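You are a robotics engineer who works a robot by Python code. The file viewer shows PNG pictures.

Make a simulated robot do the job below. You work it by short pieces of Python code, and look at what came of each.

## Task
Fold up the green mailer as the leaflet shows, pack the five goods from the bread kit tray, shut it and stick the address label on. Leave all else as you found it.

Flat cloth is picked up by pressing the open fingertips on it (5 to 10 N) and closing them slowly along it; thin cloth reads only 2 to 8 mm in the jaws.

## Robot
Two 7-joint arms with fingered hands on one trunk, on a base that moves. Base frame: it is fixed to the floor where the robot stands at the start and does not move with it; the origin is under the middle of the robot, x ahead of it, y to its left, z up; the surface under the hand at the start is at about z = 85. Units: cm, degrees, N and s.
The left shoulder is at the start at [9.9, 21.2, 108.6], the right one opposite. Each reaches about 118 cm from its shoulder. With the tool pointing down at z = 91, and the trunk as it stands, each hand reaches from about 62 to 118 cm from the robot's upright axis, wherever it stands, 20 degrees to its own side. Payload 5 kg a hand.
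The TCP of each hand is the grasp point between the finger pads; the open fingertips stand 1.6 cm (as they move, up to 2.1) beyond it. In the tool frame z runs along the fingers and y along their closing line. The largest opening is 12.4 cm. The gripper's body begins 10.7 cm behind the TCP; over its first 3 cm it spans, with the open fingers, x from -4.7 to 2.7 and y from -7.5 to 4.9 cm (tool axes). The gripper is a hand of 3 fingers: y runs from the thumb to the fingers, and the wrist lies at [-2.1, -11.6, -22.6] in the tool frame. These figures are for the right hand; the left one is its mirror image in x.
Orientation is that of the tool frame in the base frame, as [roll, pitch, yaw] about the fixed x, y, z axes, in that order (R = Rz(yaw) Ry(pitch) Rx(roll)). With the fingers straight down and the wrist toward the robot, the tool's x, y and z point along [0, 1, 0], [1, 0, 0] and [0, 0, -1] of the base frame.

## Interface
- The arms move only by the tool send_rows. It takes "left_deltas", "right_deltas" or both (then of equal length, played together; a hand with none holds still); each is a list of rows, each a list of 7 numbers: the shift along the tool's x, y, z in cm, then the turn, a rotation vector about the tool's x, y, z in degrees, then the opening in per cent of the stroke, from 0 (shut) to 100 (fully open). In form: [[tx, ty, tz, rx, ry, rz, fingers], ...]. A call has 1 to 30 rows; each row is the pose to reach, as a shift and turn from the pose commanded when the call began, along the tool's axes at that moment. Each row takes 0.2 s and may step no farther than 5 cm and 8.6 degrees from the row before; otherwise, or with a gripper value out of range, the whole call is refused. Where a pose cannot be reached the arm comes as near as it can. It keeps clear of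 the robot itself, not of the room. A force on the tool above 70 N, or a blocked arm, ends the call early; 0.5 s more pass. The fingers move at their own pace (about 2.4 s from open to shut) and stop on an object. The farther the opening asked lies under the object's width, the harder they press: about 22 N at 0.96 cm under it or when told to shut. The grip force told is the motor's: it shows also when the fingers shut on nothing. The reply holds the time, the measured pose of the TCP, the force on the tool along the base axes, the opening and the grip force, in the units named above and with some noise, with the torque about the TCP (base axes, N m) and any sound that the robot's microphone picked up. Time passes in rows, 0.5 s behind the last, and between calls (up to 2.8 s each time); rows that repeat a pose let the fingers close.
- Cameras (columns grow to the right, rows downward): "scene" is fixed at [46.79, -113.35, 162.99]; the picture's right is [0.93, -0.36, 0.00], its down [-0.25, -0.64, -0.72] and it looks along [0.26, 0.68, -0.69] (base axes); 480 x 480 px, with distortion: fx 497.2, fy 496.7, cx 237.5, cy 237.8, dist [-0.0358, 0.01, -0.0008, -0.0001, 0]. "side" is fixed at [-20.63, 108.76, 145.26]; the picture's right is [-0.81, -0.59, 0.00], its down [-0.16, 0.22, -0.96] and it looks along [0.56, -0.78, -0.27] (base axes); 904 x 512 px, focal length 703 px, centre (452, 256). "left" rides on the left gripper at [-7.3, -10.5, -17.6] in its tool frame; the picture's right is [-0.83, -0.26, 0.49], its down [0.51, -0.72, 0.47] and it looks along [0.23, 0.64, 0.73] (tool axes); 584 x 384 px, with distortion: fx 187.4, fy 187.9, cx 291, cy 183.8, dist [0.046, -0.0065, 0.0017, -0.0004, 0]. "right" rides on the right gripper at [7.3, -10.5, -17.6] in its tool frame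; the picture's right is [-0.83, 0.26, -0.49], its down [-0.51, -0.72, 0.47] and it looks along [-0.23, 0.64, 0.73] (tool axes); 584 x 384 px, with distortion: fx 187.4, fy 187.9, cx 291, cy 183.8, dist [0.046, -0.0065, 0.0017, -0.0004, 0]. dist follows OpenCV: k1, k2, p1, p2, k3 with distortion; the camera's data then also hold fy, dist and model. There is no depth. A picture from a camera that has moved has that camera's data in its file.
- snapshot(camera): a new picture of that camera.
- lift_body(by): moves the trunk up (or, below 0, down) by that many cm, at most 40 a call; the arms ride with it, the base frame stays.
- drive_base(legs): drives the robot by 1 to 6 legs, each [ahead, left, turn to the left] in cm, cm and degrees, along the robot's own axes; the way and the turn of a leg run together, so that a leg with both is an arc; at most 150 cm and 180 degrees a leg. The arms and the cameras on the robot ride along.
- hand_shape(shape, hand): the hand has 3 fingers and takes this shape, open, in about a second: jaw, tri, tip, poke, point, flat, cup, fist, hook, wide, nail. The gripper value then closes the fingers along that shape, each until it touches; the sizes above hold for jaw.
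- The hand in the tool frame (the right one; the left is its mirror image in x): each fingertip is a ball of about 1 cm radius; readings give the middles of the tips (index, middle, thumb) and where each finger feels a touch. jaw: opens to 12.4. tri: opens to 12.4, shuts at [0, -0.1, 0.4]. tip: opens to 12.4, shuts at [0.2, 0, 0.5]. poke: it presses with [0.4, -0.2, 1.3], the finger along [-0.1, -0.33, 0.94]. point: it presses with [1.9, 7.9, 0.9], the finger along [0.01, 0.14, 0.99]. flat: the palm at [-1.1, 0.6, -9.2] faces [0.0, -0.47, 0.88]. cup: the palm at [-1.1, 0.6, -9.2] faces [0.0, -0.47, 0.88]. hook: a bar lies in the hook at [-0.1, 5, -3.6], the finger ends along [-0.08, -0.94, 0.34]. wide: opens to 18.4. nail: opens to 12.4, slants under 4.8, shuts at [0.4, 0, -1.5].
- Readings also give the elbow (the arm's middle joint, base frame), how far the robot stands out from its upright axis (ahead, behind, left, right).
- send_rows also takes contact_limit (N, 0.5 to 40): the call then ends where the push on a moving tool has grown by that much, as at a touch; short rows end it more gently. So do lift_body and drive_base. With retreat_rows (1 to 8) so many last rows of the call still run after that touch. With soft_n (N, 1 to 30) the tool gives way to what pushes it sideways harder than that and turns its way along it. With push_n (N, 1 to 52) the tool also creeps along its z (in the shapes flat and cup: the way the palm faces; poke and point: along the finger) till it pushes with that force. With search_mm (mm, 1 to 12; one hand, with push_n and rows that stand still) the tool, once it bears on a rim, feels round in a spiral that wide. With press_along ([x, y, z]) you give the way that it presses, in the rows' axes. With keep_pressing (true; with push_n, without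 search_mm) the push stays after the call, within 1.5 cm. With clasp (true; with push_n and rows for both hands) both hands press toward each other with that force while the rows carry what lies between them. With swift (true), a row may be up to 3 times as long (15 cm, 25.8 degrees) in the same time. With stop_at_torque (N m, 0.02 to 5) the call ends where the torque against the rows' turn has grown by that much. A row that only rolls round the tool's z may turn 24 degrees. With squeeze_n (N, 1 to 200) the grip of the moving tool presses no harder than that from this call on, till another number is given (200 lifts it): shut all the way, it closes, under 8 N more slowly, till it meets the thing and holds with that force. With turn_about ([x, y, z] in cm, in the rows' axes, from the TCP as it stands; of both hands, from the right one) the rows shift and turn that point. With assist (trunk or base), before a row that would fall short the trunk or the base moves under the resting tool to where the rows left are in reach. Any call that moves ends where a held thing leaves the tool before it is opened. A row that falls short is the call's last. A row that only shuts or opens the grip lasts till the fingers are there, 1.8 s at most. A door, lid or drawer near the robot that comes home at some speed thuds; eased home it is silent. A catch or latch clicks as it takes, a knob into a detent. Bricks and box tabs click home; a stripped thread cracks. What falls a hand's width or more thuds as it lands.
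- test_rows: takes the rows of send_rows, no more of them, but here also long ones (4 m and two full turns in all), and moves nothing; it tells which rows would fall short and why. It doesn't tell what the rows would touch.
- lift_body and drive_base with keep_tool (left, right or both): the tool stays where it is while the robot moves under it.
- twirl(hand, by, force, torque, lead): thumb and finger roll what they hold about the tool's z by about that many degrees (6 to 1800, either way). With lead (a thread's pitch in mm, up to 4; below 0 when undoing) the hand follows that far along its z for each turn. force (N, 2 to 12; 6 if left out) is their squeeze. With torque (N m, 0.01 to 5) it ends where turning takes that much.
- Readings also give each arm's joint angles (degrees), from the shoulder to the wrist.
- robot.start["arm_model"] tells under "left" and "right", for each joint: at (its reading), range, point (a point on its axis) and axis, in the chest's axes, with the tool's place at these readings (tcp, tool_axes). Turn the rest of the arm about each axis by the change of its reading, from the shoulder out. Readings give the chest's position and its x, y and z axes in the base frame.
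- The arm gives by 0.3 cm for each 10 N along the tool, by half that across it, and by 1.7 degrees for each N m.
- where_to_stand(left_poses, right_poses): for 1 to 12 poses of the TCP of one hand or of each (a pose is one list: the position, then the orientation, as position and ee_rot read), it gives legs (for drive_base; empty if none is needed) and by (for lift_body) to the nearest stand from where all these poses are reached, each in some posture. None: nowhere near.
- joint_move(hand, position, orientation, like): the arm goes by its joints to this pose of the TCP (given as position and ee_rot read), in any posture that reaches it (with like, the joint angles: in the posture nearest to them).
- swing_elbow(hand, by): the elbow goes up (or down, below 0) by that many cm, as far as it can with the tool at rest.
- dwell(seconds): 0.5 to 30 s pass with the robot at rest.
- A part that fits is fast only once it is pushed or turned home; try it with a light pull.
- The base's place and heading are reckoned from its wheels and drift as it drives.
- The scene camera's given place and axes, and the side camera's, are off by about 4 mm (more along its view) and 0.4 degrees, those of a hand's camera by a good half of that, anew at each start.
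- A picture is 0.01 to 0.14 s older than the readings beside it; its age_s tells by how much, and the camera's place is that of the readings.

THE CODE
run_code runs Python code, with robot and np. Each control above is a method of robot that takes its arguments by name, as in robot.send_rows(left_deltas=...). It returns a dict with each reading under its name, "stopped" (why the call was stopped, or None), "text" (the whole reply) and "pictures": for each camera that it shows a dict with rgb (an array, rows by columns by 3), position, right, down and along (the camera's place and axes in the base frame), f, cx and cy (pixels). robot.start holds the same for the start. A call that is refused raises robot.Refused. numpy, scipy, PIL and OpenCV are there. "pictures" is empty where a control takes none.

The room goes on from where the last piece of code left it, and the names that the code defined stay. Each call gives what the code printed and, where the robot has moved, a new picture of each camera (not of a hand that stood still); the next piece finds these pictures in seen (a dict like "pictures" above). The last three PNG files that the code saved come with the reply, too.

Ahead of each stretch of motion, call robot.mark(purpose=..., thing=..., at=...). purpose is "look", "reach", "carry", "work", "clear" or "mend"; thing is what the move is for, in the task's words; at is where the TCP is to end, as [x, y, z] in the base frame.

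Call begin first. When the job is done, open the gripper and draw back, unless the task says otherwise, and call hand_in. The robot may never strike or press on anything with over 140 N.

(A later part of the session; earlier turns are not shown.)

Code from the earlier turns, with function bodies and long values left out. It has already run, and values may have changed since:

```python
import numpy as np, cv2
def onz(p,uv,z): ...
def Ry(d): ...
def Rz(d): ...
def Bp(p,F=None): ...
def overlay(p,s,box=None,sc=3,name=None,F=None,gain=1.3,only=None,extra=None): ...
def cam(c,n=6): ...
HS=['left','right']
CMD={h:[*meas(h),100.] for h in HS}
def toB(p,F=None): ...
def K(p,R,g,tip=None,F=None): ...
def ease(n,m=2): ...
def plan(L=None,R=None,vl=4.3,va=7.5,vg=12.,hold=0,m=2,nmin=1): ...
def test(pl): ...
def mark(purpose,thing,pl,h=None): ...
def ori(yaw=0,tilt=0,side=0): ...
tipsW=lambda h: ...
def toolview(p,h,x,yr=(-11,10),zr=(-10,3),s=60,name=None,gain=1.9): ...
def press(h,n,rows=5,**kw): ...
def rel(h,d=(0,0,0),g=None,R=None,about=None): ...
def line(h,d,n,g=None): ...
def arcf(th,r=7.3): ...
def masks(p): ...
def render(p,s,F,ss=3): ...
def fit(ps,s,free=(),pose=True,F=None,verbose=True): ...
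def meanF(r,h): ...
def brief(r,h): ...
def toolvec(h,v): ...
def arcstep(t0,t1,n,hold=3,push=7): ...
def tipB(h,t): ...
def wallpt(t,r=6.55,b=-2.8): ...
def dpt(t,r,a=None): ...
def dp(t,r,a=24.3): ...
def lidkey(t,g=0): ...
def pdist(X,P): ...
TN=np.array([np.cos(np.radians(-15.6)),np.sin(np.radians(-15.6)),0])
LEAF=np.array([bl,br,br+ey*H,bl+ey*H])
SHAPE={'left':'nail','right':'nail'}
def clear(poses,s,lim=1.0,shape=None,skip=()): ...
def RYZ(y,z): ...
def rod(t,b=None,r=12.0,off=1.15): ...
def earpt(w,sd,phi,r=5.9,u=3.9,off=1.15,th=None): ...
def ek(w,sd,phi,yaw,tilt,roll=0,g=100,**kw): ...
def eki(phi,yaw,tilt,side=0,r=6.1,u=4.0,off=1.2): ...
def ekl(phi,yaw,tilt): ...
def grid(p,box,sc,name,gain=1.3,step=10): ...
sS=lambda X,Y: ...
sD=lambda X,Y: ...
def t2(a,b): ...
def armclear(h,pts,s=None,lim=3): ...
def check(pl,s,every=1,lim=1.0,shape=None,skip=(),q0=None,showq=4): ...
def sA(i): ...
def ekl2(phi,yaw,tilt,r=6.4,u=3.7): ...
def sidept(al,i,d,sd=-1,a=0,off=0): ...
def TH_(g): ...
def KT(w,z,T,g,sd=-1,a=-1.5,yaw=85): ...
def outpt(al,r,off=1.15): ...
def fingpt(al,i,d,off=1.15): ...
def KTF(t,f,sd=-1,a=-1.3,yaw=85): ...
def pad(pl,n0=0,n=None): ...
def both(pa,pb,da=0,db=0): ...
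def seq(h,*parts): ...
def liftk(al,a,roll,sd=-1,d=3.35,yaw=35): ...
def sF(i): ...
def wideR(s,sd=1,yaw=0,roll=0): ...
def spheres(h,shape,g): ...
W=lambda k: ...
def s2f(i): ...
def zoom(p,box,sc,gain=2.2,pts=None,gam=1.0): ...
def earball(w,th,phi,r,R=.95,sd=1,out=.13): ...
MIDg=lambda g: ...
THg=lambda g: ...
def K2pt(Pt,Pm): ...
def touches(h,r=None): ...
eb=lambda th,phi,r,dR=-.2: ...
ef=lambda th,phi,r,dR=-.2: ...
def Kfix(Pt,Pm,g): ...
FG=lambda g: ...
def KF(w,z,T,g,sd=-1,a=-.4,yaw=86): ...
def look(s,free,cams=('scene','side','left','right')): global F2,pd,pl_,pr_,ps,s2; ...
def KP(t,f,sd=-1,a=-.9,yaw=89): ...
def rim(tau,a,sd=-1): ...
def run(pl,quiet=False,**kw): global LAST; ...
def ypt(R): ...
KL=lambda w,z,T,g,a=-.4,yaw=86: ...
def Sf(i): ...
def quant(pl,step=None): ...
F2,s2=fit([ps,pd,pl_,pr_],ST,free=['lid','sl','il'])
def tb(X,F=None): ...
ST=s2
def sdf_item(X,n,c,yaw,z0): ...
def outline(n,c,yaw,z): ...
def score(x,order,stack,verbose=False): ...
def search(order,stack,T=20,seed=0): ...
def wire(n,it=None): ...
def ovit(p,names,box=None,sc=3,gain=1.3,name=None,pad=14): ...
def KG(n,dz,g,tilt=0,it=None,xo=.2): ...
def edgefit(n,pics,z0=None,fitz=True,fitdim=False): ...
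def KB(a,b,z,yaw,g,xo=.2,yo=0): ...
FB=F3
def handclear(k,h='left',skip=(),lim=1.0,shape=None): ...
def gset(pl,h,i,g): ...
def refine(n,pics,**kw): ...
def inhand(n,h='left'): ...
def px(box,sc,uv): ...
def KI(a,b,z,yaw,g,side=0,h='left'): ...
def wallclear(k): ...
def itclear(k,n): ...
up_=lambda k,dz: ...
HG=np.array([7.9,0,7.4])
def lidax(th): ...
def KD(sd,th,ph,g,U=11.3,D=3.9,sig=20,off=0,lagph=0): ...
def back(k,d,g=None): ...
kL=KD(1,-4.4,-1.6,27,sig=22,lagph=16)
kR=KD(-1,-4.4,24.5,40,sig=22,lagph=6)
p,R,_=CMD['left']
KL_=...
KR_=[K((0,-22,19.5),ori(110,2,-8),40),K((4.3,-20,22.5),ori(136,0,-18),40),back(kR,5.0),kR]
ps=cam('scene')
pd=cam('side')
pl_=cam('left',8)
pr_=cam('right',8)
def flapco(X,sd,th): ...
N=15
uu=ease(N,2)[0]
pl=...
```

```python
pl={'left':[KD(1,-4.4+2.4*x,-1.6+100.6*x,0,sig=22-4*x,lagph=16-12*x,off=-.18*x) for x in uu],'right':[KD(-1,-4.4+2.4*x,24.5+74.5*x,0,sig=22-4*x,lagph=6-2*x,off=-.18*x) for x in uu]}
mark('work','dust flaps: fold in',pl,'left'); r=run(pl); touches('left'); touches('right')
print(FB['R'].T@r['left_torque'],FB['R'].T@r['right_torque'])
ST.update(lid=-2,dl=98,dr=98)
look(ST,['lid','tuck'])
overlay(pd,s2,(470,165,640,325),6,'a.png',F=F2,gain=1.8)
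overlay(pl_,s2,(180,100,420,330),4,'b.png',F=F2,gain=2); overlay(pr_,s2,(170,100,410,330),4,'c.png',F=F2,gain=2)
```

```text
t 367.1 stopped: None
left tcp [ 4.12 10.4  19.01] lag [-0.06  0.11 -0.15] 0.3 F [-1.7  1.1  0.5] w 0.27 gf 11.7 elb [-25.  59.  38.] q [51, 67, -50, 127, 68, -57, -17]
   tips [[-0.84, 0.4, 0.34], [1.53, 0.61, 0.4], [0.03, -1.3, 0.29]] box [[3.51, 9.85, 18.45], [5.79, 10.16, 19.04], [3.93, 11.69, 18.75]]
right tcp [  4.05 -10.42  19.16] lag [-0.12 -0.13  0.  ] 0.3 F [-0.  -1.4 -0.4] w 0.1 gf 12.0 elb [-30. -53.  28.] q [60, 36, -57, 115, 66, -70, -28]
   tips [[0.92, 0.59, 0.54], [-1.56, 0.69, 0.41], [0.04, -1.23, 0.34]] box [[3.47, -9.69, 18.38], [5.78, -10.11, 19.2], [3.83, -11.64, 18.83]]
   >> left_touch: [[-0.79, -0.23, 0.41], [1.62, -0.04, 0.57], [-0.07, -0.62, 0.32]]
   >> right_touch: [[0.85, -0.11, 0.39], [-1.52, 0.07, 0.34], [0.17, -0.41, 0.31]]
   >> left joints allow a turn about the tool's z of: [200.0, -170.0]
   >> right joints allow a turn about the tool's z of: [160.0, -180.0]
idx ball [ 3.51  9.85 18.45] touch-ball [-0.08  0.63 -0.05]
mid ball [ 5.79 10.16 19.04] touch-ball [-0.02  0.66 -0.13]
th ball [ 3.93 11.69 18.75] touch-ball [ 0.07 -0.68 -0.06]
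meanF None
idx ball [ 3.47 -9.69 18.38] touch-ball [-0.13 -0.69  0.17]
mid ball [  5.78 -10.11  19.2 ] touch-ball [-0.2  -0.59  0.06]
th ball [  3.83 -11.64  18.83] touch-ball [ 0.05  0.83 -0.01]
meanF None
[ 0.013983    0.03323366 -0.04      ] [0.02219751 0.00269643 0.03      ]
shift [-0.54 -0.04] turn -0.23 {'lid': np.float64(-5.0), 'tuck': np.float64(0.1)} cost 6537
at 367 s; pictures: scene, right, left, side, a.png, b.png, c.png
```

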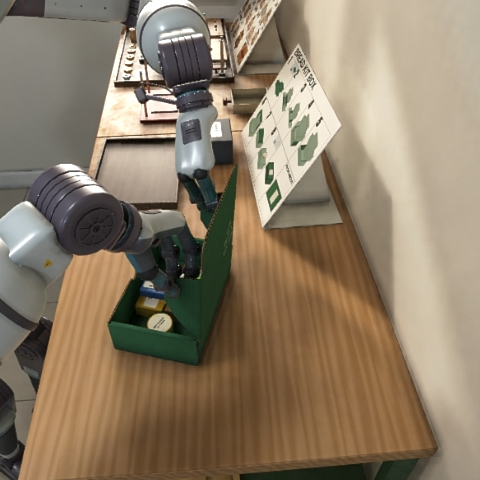

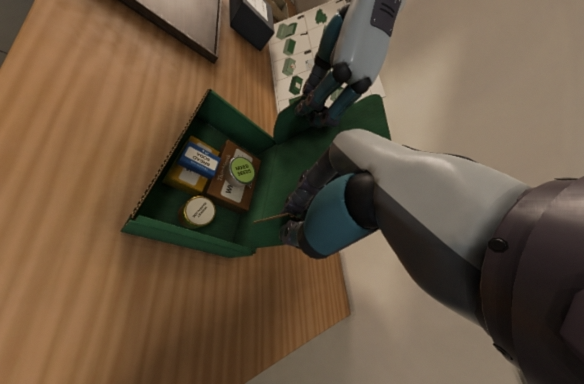

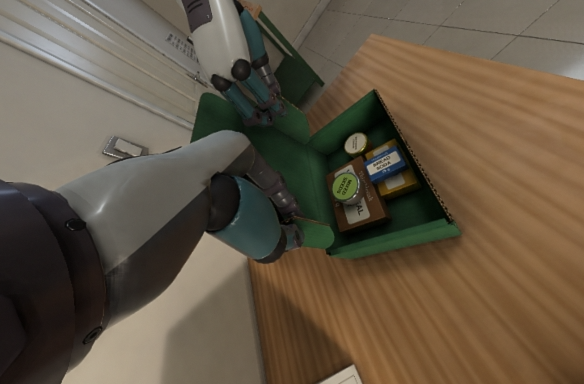

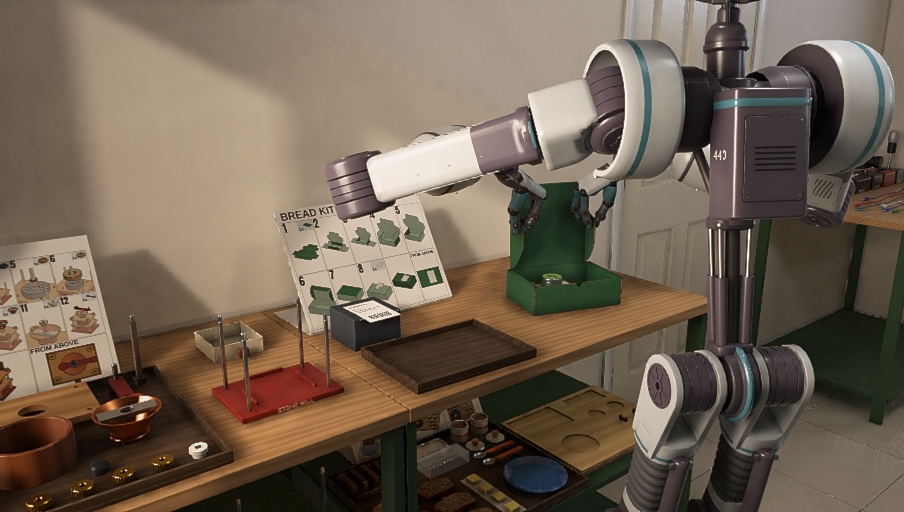

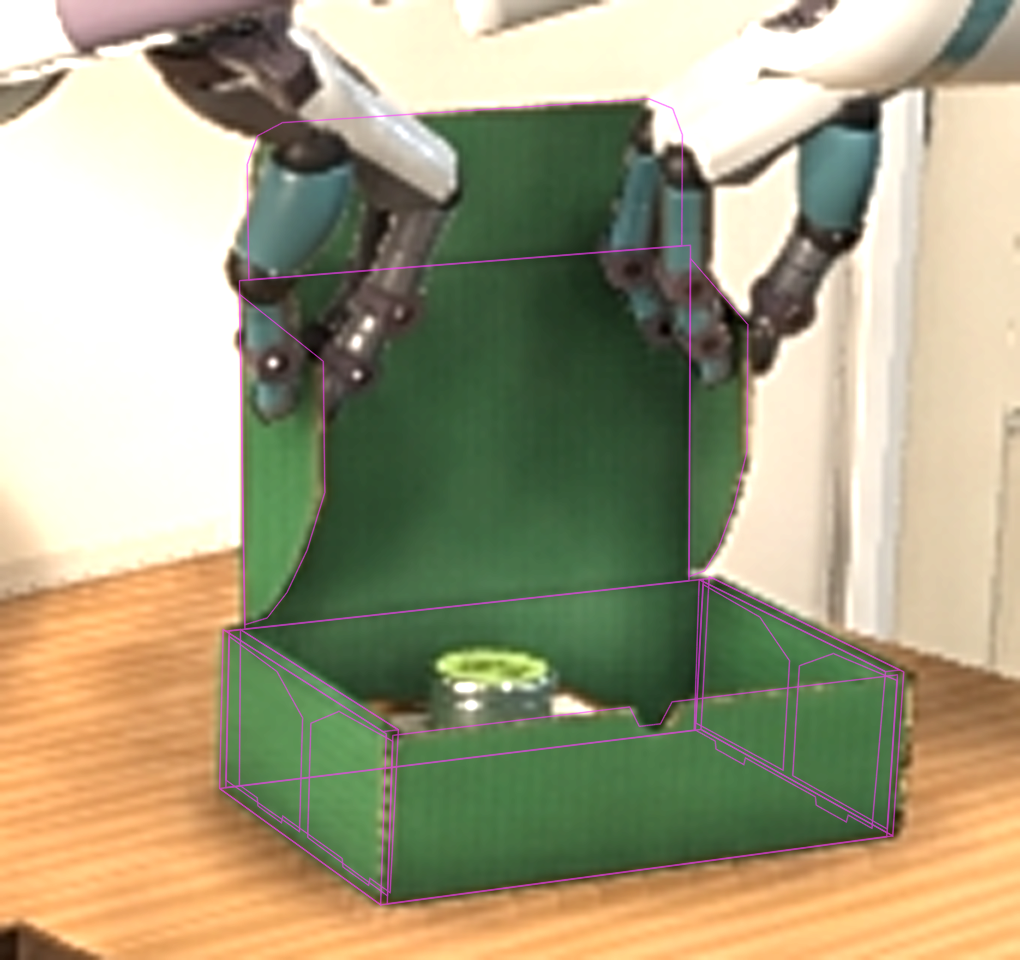

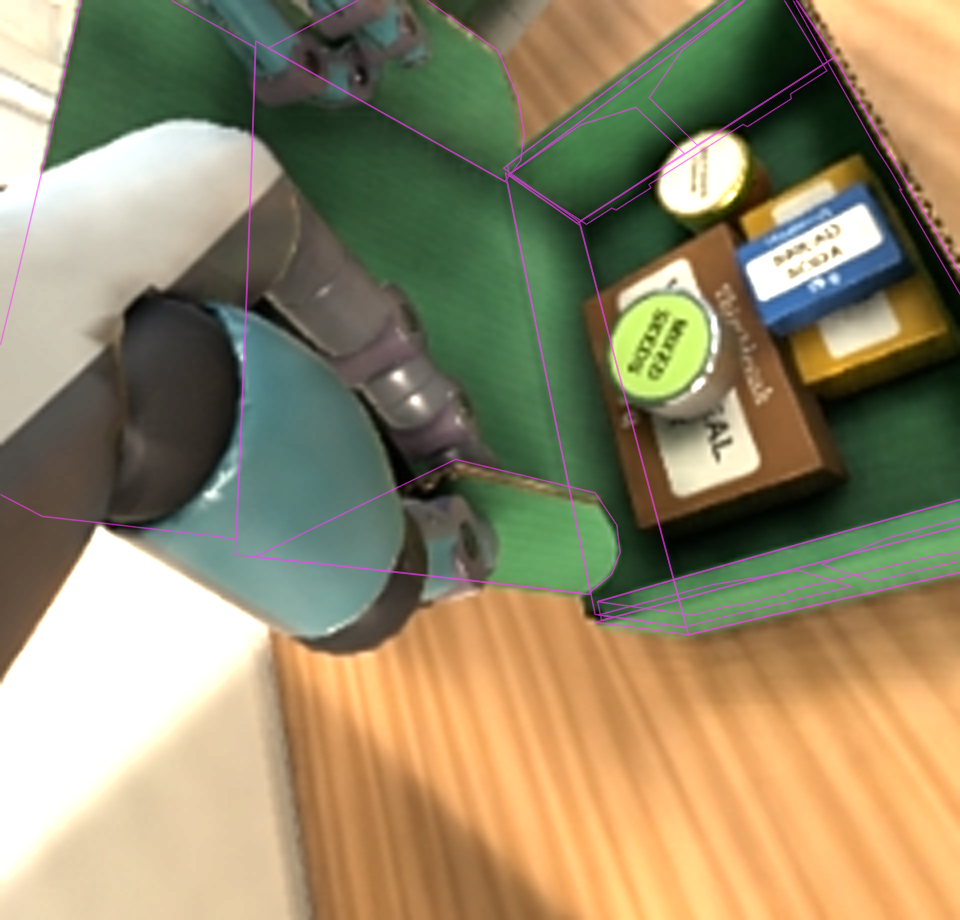

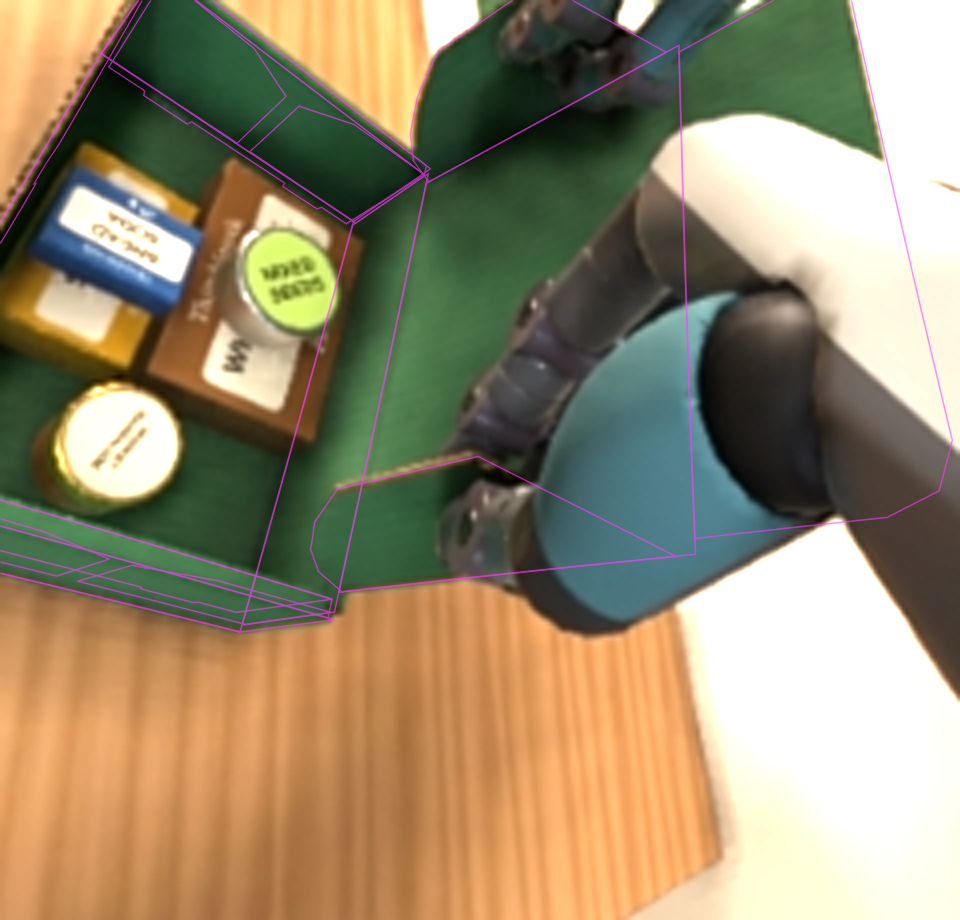

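```python
FB=F2; ST=s2
def swing(k,d,F=None,dr=0):
    F=F or FB; Rw=F['R']@Ry(-d)@F['R'].T; Hw=Bp(HG,F); v=k[0]-Hw; bb=F['R'][:,1]; vr=v-bb*(v@bb); v=v+vr/np.linalg.norm(vr)*dr
    return (Hw+Rw@v,Rw@k[1],k[2])
N=15; uu=ease(N,2)[0]; DT=56.5; th0=ST['lid']
pl={h:[swing(tuple(CMD[h]),DT*x,dr=-.12*x) for x in uu] for h in HS}
q=check(pl,lambda i:dict(ST,lid=th0+DT*uu[i]),2,1.3,showq=2,skip=('goods','dl','dr')); test(pl)
```

```text
0  l[ 4.4 10.4 19.1] g0  q[50, 67, -50, 128, 66, -56, -16] elb[-25.  59.  38.] r[  4.5 -10.2  19.1] g0  q[59, 36, -57, 116, 64, -69, -27] elb[-29. -54.  28.] | r.midtip/lid:1.2
2  l[ 2.9 10.4 18.5] g0  q[46, 70, -50, 133, 54, -51, -12] elb[-27.  60.  38.] r[  3.  -10.2  18.5] g0  q[56, 39, -57, 122, 56, -65, -26] elb[-32. -55.  27.] | l.midtip/lid:1.3 r.midtip/lid:1.2
4  l[ 1.3 10.4 17.6] g0  q[40, 72, -50, 138, 37, -47, -5] elb[-29.  61.  38.] r[  1.4 -10.2  17.7] g0  q[51, 41, -57, 128, 45, -59, -25] elb[-35. -56.  25.] | l.midtip/lid:1.3 r.midtip/lid:1.2
6  l[-0.1 10.4 16.5] g0  q[31, 73, -49, 141, 17, -44, 3] elb[-32.  62.  38.] r[ -0.  -10.2  16.5] g0  q[45, 43, -58, 131, 32, -53, -25] elb[-39. -57.  24.] | l.midtip/lid:1.3 r.midtip/lid:1.2
8  l[-1.4 10.4 15.2] g0  q[22, 72, -48, 143, -5, -42, 10] elb[-34.  62.  36.] r[ -1.3 -10.2  15.2] g0  q[37, 45, -57, 134, 19, -46, -25] elb[-43. -57.  21.] | l.midtip/lid:1.2 r.midtip/lid:1.2
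10  l[-2.4 10.4 13.7] g0  q[12, 69, -46, 142, -26, -41, 16] elb[-37.  62.  33.] r[ -2.4 -10.2  13.7] g0  q[29, 45, -55, 133, 5, -38, -25] elb[-48. -56.  19.] | l.midtip/lid:1.2 r.midtip/lid:1.2
12  l[-3.3 10.4 12. ] g0  q[3, 66, -44, 139, -46, -39, 22] elb[-40.  61.  30.] r[ -3.2 -10.2  12.1] g0  q[19, 43, -52, 131, -9, -28, -24] elb[-53. -54.  16.] | l.midtip/lid:1.2 r.midtip/lid:1.1
14  l[-3.6 10.4 11.2] g0  q[0, 64, -43, 136, -57, -39, 26] elb[-42.  61.  29.] r[ -3.5 -10.2  11.2] g0  q[14, 42, -49, 130, -16, -23, -24] elb[-56. -53.  15.] | l.midtip/lid:1.2 r.midtip/lid:1.1
n 15 test: every row is in reach
left fingertips at the last pose, as now bent (base frame): [[61.0, -39.3, 95.1], [61.7, -39.5, 97.4], [62.0, -37.7, 95.7]]
right fingertips at the last pose, as now bent (base frame): [[50.3, -55.6, 95.3], [50.6, -56.2, 97.6], [49.0, -57.0, 95.8]]
at 367 s; pictures: scene, side
```

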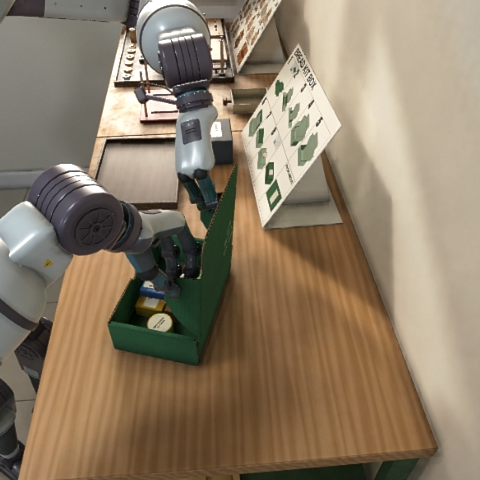

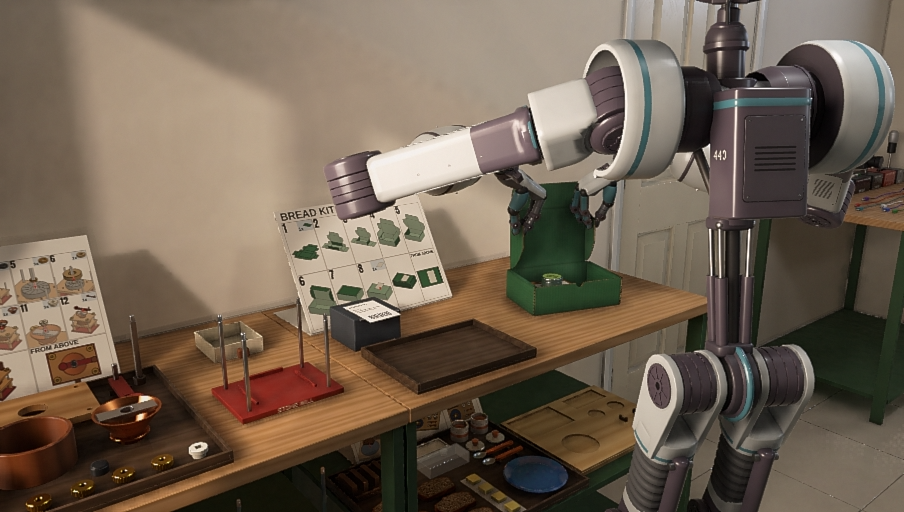

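```python
mark('work','lid: swing forward with the dust flaps inside',pl,'left'); r=run(pl,contact_limit=9); touches('left'); touches('right')
print(FB['R'].T@r['left_torque'],FB['R'].T@r['right_torque'])
ST.update(lid=50,dl=98,dr=98,tuck=-3)
look(ST,['lid','tuck'])
overlay(pd,s2,(470,165,640,325),6,'a.png',F=F2,gain=1.8)
overlay(ps,s2,(70,190,270,380),5,'b.png',F=F2,gain=1.5); overlay(pr_,s2,(170,60,450,330),4,'c.png',F=F2,gain=2)
```

```text
t 373.4 stopped: None
left tcp [-3.7  10.34 11.1 ] lag [-0.13 -0.01 -0.07] 0.2 F [-2.4  0.8  0.7] w 0.17 gf 11.8 elb [-42.  61.  29.] q [0, 64, -43, 136, -57, -39, 26]
   tips [[-0.78, 0.54, 0.42], [1.57, 0.73, 0.48], [0.19, -1.3, 0.32]] box [[-3.45, 9.68, 10.34], [-2.69, 10.0, 12.55], [-3.51, 11.67, 10.94]]
right tcp [ -3.74 -10.32  11.14] lag [-0.22 -0.09 -0.1 ] 0.3 F [-0.6  0.6  2.6] w 0.14 gf 12.4 elb [-57. -53.  15.] q [13, 42, -48, 130, -14, -22, -26]
   tips [[0.92, 0.59, 0.54], [-1.62, 0.76, 0.28], [0.04, -1.23, 0.34]] box [[-3.42, -9.59, 10.22], [-2.92, -9.93, 12.7], [-3.58, -11.54, 10.78]]
   >> left_touch: [[-0.64, -0.36, 0.38], [1.76, -0.05, 0.49], [-0.01, -0.44, 0.29]]
   >> right_touch: [[0.82, -0.09, 0.54], [-1.58, 0.02, 0.37], [0.07, -0.4, 0.32]]
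   >> left joints allow a turn about the tool's z of: [130.0, -170.0]
   >> right joints allow a turn about the tool's z of: [50.0, -190.0]
idx ball [-3.45  9.68 10.34] touch-ball [-0.12  0.9  -0.02]
mid ball [-2.69 10.   12.55] touch-ball [-0.04  0.8   0.03]
th ball [-3.51 11.67 10.94] touch-ball [ 0.03 -0.88 -0.02]
meanF None
idx ball [-3.42 -9.59 10.22] touch-ball [-0.06 -0.68 -0.03]
mid ball [-2.92 -9.93 12.7 ] touch-ball [-0.02 -0.72 -0.2 ]
th ball [ -3.58 -11.54  10.78] touch-ball [0.07 0.82 0.13]
meanF None
[ 0.06658131 -0.0276935  -0.03      ] [-0.08045054  0.03045835  0.04      ]
shift [0.06 0.1 ] turn -0.15 {'lid': np.float64(50.4), 'tuck': np.float64(30.7)} cost 5893
at 373 s; pictures: scene, right, left, side, a.png, b.png, c.png
```

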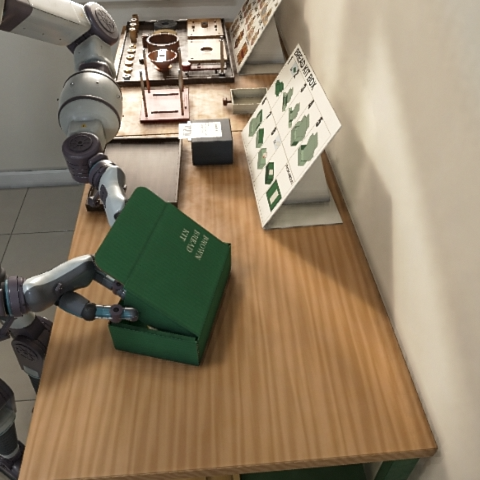

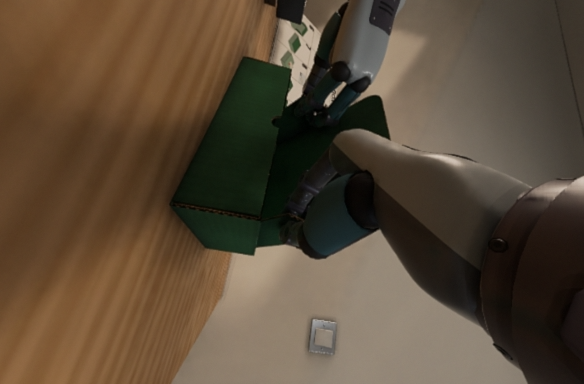

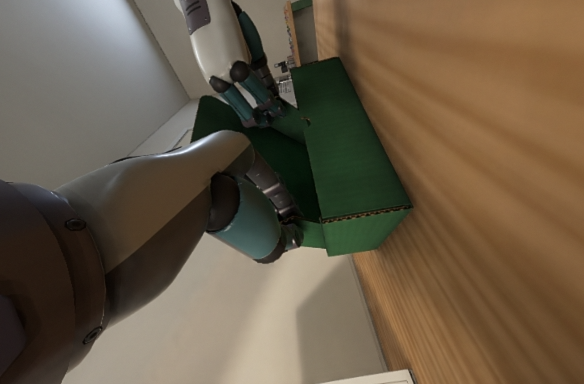

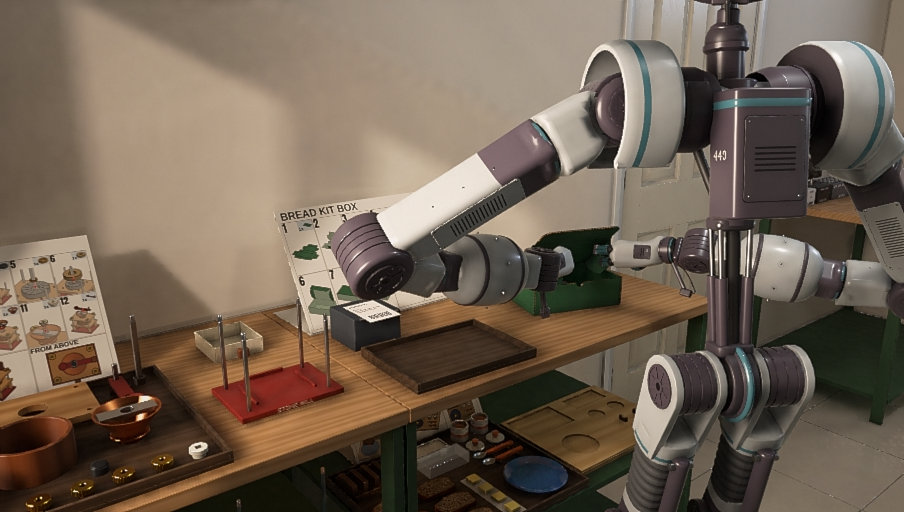

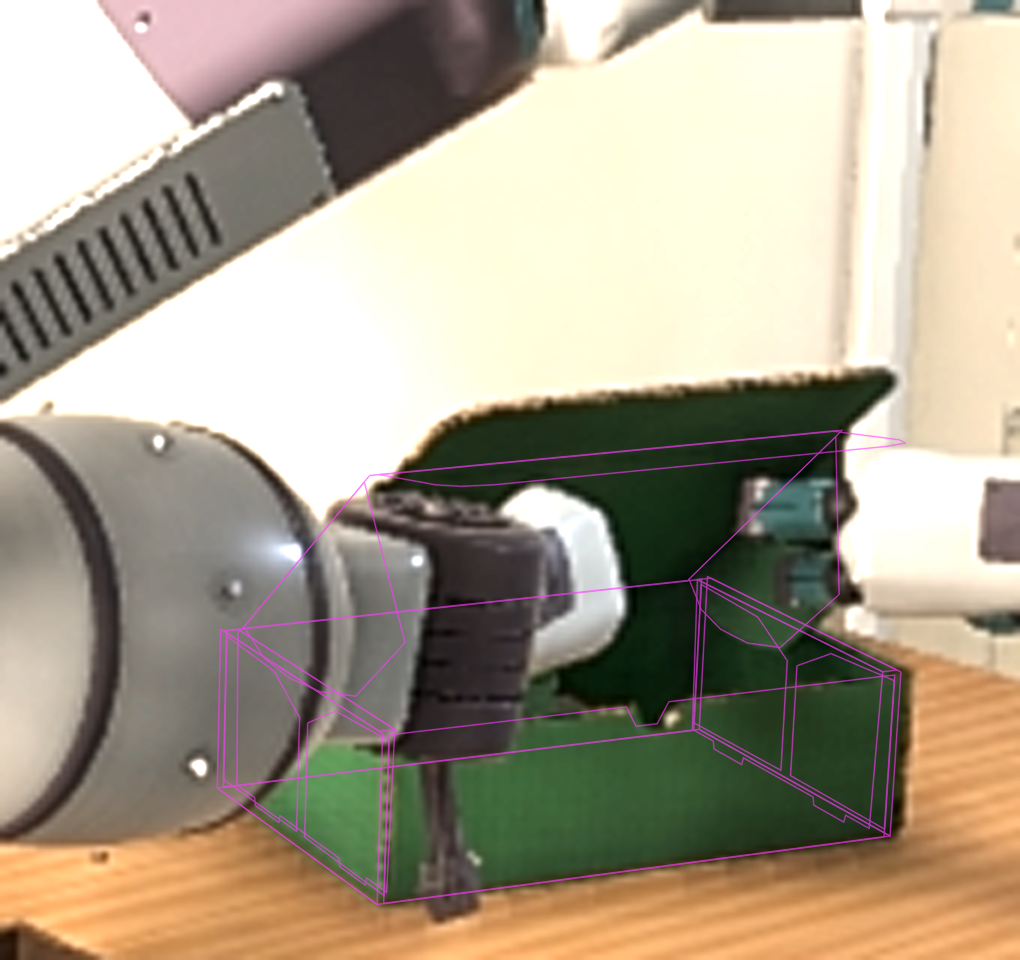

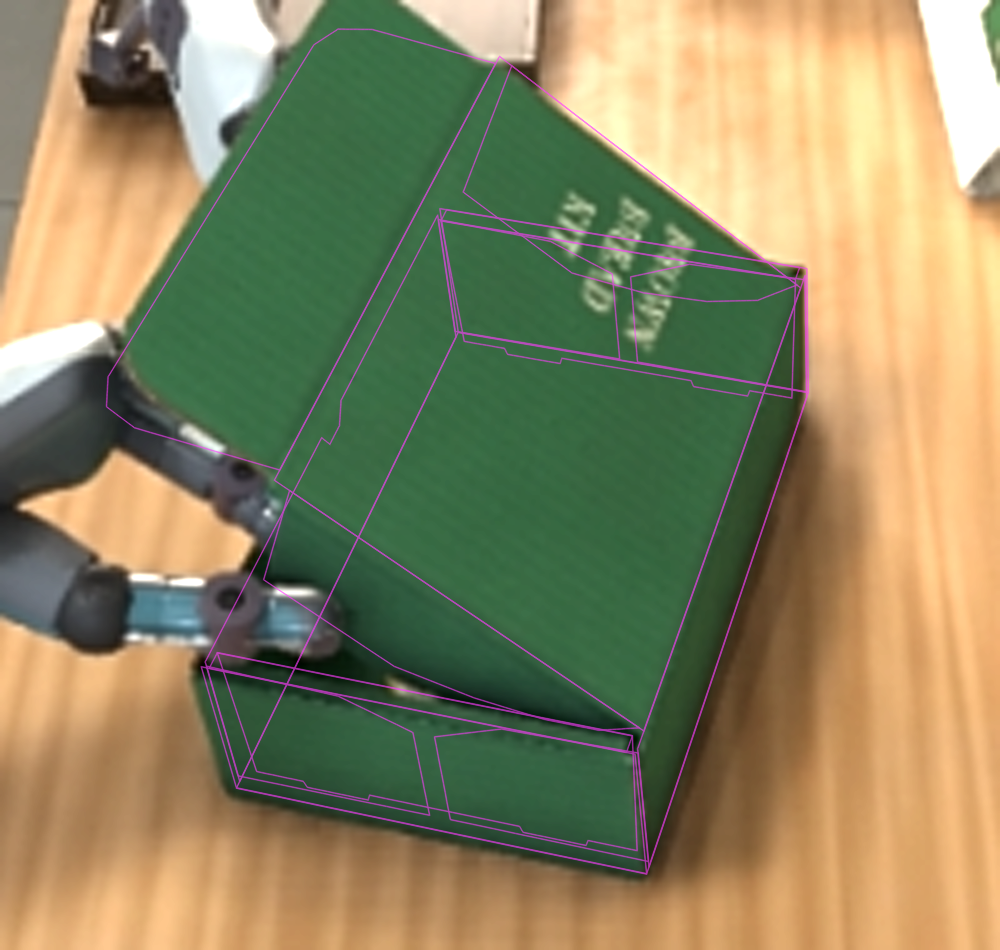

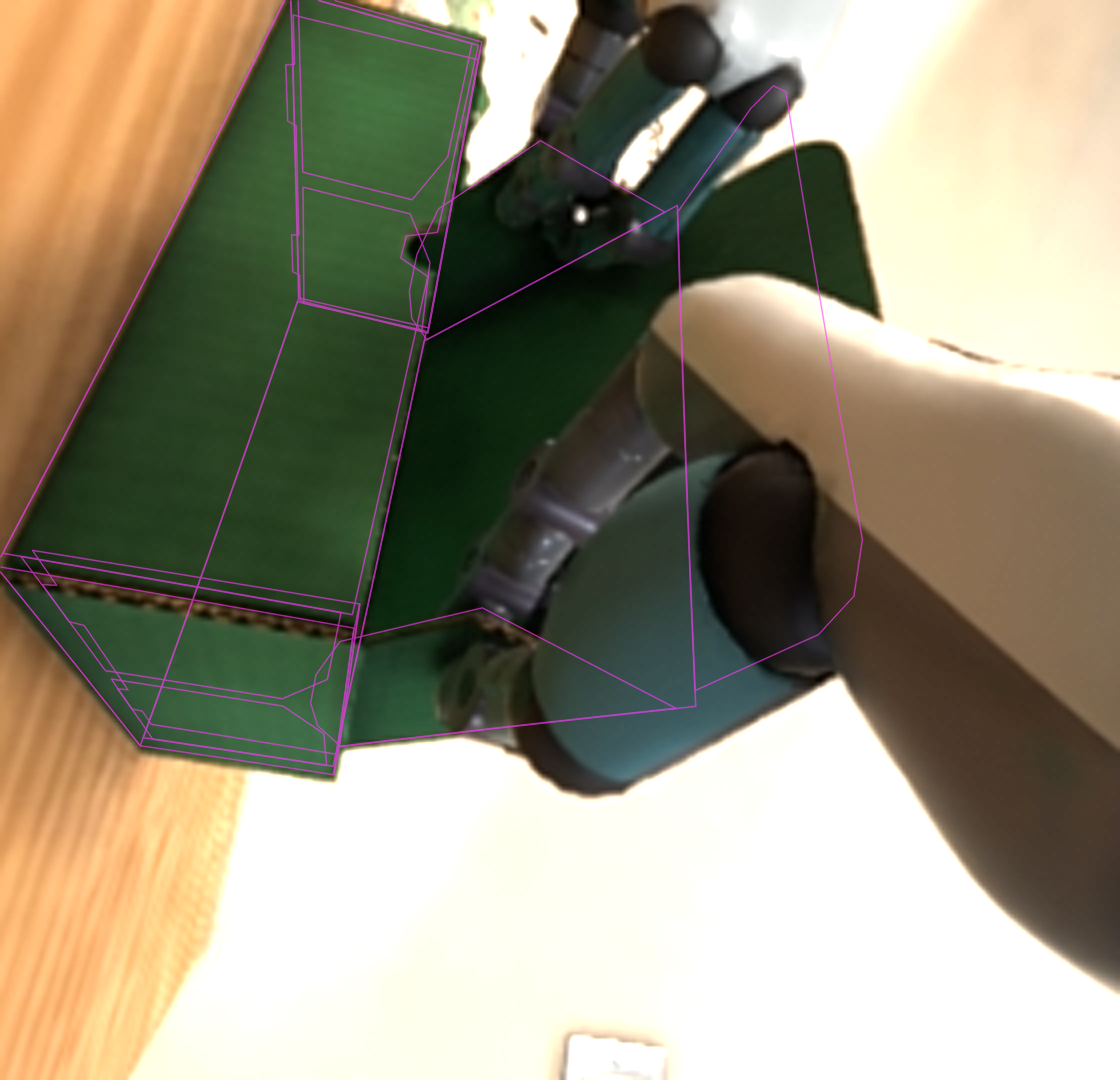

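```python
FB=F2; ST.update(lid=50.4,tuck=-2)
pl={'left':[(*CMD['left'][:2],18.)],'right':[(*CMD['right'][:2],27.)]}; mark('clear','dust flaps',pl,'left'); r=run(pl)
ST.update(dl=90,dr=90)
ps=cam('scene'); pd=cam('side'); pl_=cam('left',8); pr_=cam('right',8)
F2,s2=fit([ps],ST,free=['lid','tuck'],pose=False)
overlay(ps,s2,(70,170,270,380),5,'b.png',F=F2,gain=1.5); overlay(pl_,s2,(150,40,430,300),4,'c.png',F=F2,gain=2)
```

```text
t 375.0 stopped: None
left tcp [-3.69 10.27 11.06] lag [-0.04  0.03 -0.11] 0.2 F [-0.2  1.2 -0.2] w 3.54 gf 0.1 elb [-42.  60.  29.] q [0, 64, -43, 136, -57, -39, 26]
   tips [[-0.78, 2.62, 0.48], [1.57, 2.58, 0.47], [-0.02, -2.8, 0.27]] box [[-3.11, 7.59, 10.67], [-2.45, 8.14, 12.86], [-3.81, 13.01, 10.44]]
right tcp [ -3.63 -10.49  11.22] lag [-0.08 -0.15 -0.02] 0.3 F [-0.  -0.1  1.2] w 3.42 gf 0.1 elb [-56. -53.  15.] q [13, 42, -48, 130, -14, -22, -26]
   tips [[0.93, 2.62, 0.53], [-1.58, 2.68, 0.39], [0.04, -2.76, 0.34]] box [[-3.08, -7.77, 10.67], [-2.47, -8.23, 13.07], [-3.65, -13.19, 10.57]]
   >> left_mean force: [-0.12, 0.61, 0.25]
   >> right_mean force: [-0.6, -0.11, 1.03]
   >> left joints allow a turn about the tool's z of: [130.0, -170.0]
   >> right joints allow a turn about the tool's z of: [50.0, -190.0]
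shift [0. 0.] turn 0.0 {'lid': np.float64(26.2), 'tuck': np.float64(-6.8)} cost 176
at 375 s; pictures: scene, right, left, side, b.png, c.png
```

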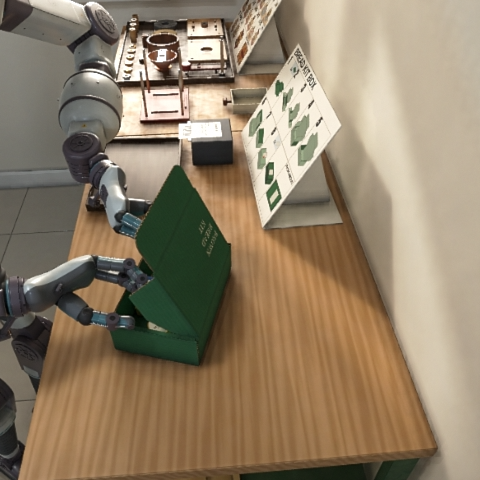

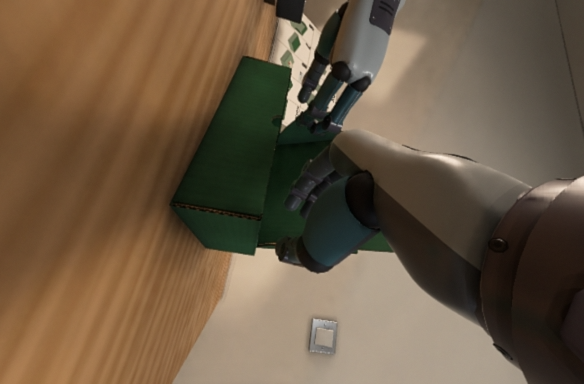

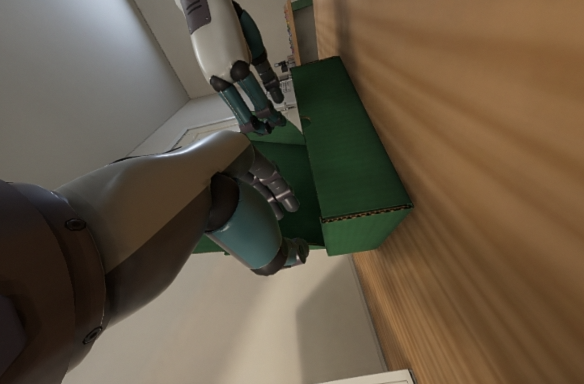

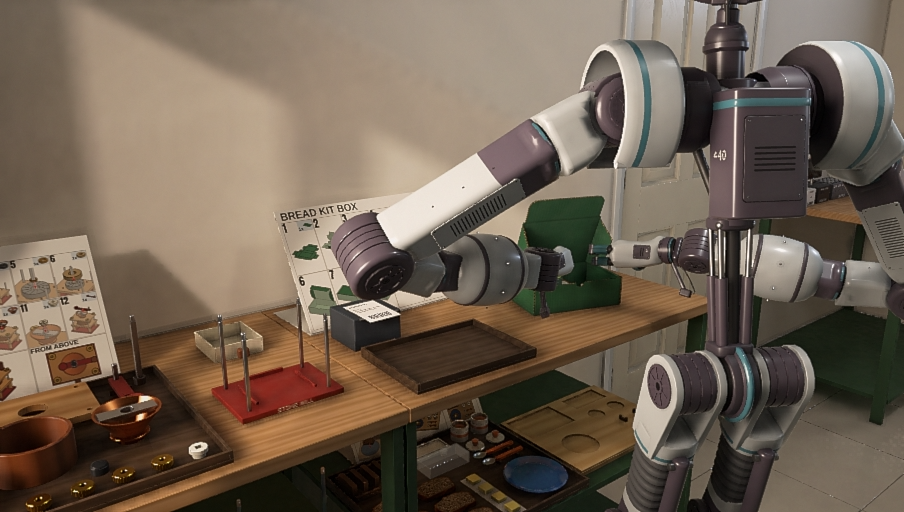

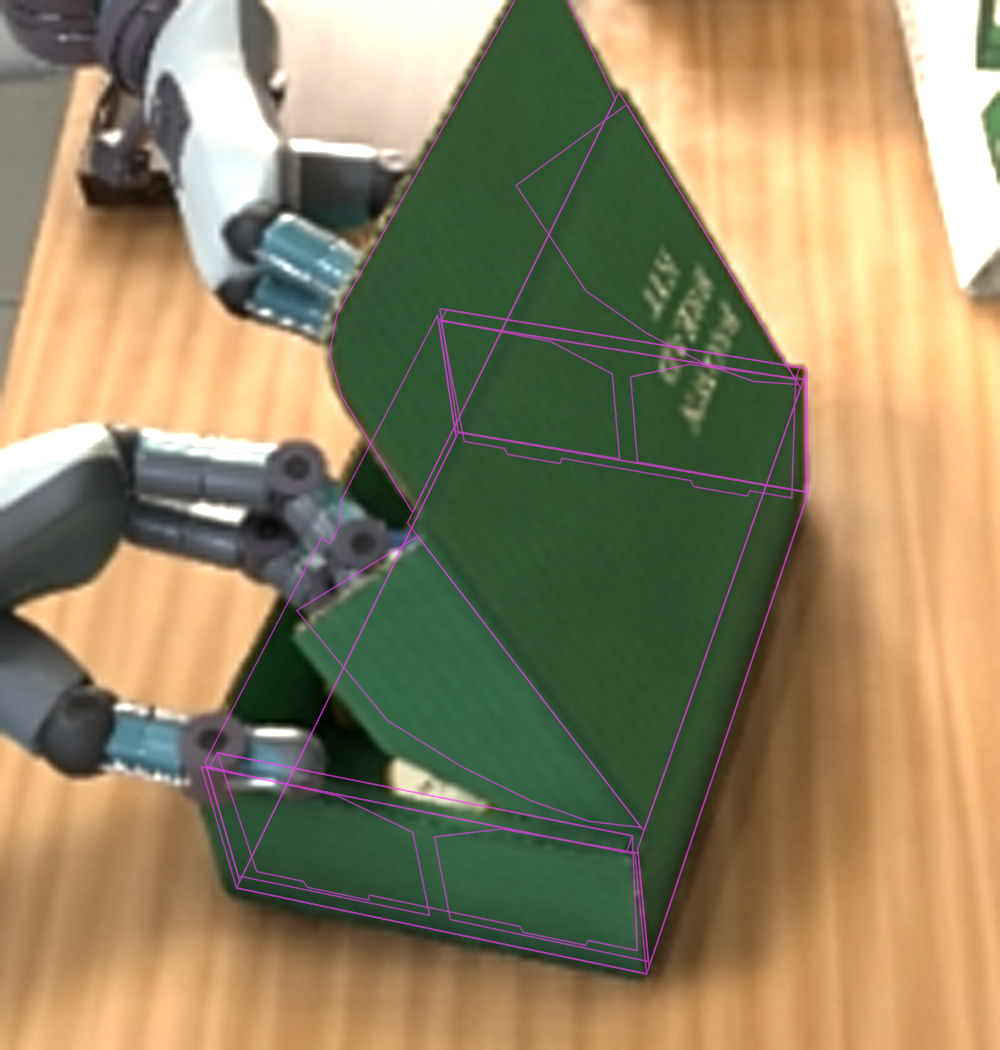

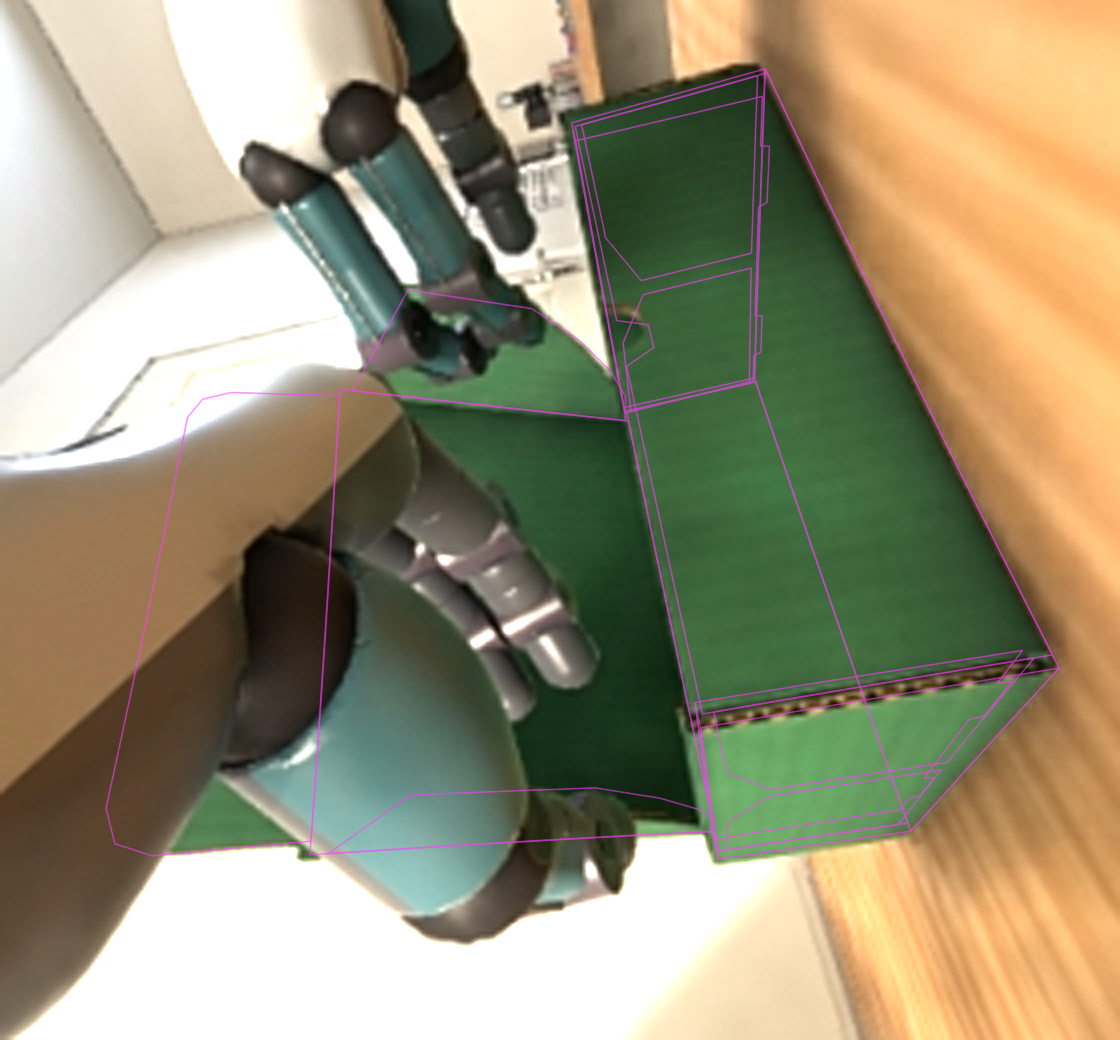

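```python
ST.update(lid=26.2,tuck=-6.8,dl=86,dr=86)
def tuckpt(th,ta,r,off=0,b=0):
    u,n=lidax(th); d,m=lidax(th+ta); return HG+u*15.4+d*r-m*off+[0,b,0]
def KTK(th,ta,T,g,r=5.2,b=0,off=0): return K(tuckpt(th,ta,r,off,b),ori(0,T),g,tip=(-.2,-.2,.4))
kb=K((9.5,1.5,6.0),ori(-85.3,0,-10),45)
pL,RL,_=CMD['left']; pR,RR,_=CMD['right']
KL_=[back(CMD['left'],3.6),K((-7.5,17,13.5),ori(-90,0,58),18),K((0,20.5,14.5),ori(-90,0,28),18),K((10.5,16,13.5),ori(-88,0,-3),45),K((11.5,5,10),ori(-86,0,-10),45),K((10.3,1.7,6.5),ori(-85.3,0,-10),45),kb]
kp=KTK(28,-6.8,30,36)
KR_=[back(CMD['right'],3.6),K((-10,-8,18),ori(0,62)@Rz(-55),36),K((-8,-2.5,27.5),ori(0,42)@Rz(-15),36),back(kp,4.2),kp]
print(toB(pR),np.round(FB['R'].T@RR,2)); print(np.round(ori(0,73)@Rz(-90),2))
pl=plan(L=KL_,R=KR_,vl=3.6,va=7.5,vg=100,m=3); pl=gset(pl,'left',9,45.); pl=gset(pl,'right',4,36.)
q=check(pl,ST,1,1.2,showq=2,skip=('goods',)); test(pl)
```

```text
[ -3.55288757 -10.33770572  11.23532448] [[-0.29  0.13  0.95]
 [ 0.21  0.98 -0.07]
 [-0.93  0.18 -0.31]]
[[-0.29  0.    0.96]
 [ 0.    1.    0.  ]
 [-0.96  0.   -0.29]]
0  l[-4.5 10.1 11.4] g18  q[0, 64, -43, 137, -57, -39, 26] elb[-42.  60.  29.] r[ -4.3 -10.3  11.4] g27  q[12, 41, -47, 131, -15, -23, -26] elb[-57. -53.  15.] | 
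1  l[-6.2 10.  11.9] g18  r[ -5.8 -10.2  11.8] g27  | 
2  l[-7.3 11.2 12.7] g18  q[-3, 69, -43, 142, -55, -41, 25] elb[-42.  62.  33.] r[-7.7 -9.9 13. ] g27  q[9, 42, -46, 135, -16, -25, -26] elb[-60. -53.  15.] | 
3  l[-7.4 13.9 13.1] g18  r[-8.9 -9.4 14.5] g27  | 
4  l[-7.5 16.5 13.4] g18  q[0, 87, -41, 144, -39, -32, 28] elb[-38.  66.  47.] r[-9.5 -8.9 15.7] g36  q[5, 40, -43, 140, -13, -27, -19] elb[-62. -51.  14.] | 
5  l[-7.  18.1 13.8] g18  r[-9.9 -8.5 16.9] g36  | 
6  l[-5.2 19.2 14.1] g18  q[1, 94, -32, 142, -4, -20, 16] elb[-37.  66.  53.] r[-10.   -7.9  18.3] g36  q[2, 36, -39, 142, -11, -29, -14] elb[-63. -48.  12.] | 
7  l[-3.  20.1 14.4] g18  r[-9.9 -7.2 19.8] g36  | 
8  l[-0.7 20.5 14.5] g18  q[-26, 107, 0, 132, 43, -10, -7] elb[-29.  62.  62.] r[-9.8 -6.5 21.2] g36  IKERR q[0, 27, -37, 144, -11, -37, -9] elb[-63. -41.   9.] | 
9  l[ 1.6 20.4 14.5] g45  r[-9.6 -5.7 22.6] g36  IKERR | 
10  l[ 4.2 19.8 14.3] g45  q[-35, 139, -3, 120, 57, 17, 7] elb[-16.  45.  76.] r[-9.3 -4.9 24. ] g36  IKERR q[0, 16, -37, 144, -13, -48, -6] elb[-63. -33.   6.] | 
11  l[ 6.9 18.8 14.1] g45  r[-8.9 -4.1 25.3] g36  IKERR | 
12  l[ 9.5 17.3 13.8] g45  IKERR q[-43, 147, 1, 104, 34, 32, 47] elb[-10.  38.  74.] r[-8.5 -3.3 26.5] g36  IKERR q[1, 4, -38, 144, -18, -59, -4] elb[-60. -23.   4.] | 
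13  l[10.8 14.4 13.1] g45  IKERR r[-7.9 -2.4 27.6] g36  IKERR | 
14  l[11.2 11.  12.2] g45  IKERR q[-51, 147, 13, 96, 17, 35, 72] elb[-8. 37. 69.] r[-7.  -1.5 28.5] g36  IKERR q[2, -9, -39, 144, -26, -70, -2] elb[-57. -13.   5.] | 
15  l[11.4  7.6 11.2] g45  IKERR r[-5.7 -0.6 29.2] g36  | 
16  l[11.5  4.4  9.6] g45  IKERR q[-58, 147, 23, 93, 6, 31, 86] elb[-6. 36. 65.] r[-3.6  0.2 29.9] g36  q[7, -21, -38, 140, -34, -80, 0] elb[-51.  -4.   8.] | 
17  l[11.   2.6  7.8] g45  IKERR r[-2.1  0.2 28.4] g36  | 
18  l[10.2  1.7  6.4] g45  IKERR q[-63, 147, 29, 94, -1, 27, 91] elb[-5. 36. 62.] r[-1.5  0.2 27. ] g36  q[6, -20, -36, 137, -32, -75, 2] elb[-52.  -5.   8.] | l.idxtip/b:0.7 l.th1/lid:0.8
19  l[9.5 1.5 6. ] g45  q[-64, 147, 29, 95, -2, 26, 92] elb[-4. 36. 61.] r[-1.2  0.2 26.3] g36  q[6, -19, -36, 136, -31, -74, 2] elb[-52.  -5.   7.] | l.idxtip/b:-0.0 l.th1/lid:0.2
n 20 test: right hand would fall short: row 9, 10, 11, 12, 13, 14, 15, 16, 17 (row 9: joint 4 at its end (1 is at the shoulder); short by 0.9 cm and 3.0 degrees; another posture of the arm reaches the last pose; with assist the robot looks for a place from which the rows are in reach)
left fingertips at the last pose, as now bent (base frame): [[65.2, -55.2, 90.5], [67.3, -56.3, 90.1], [68.5, -50.9, 90.5]]
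right fingertips at the last pose, as now bent (base frame): [[59.9, -49.2, 112.2], [58.5, -51.3, 112.3], [55.4, -47.3, 109.6]]
at 375 s; pictures: scene, side
```

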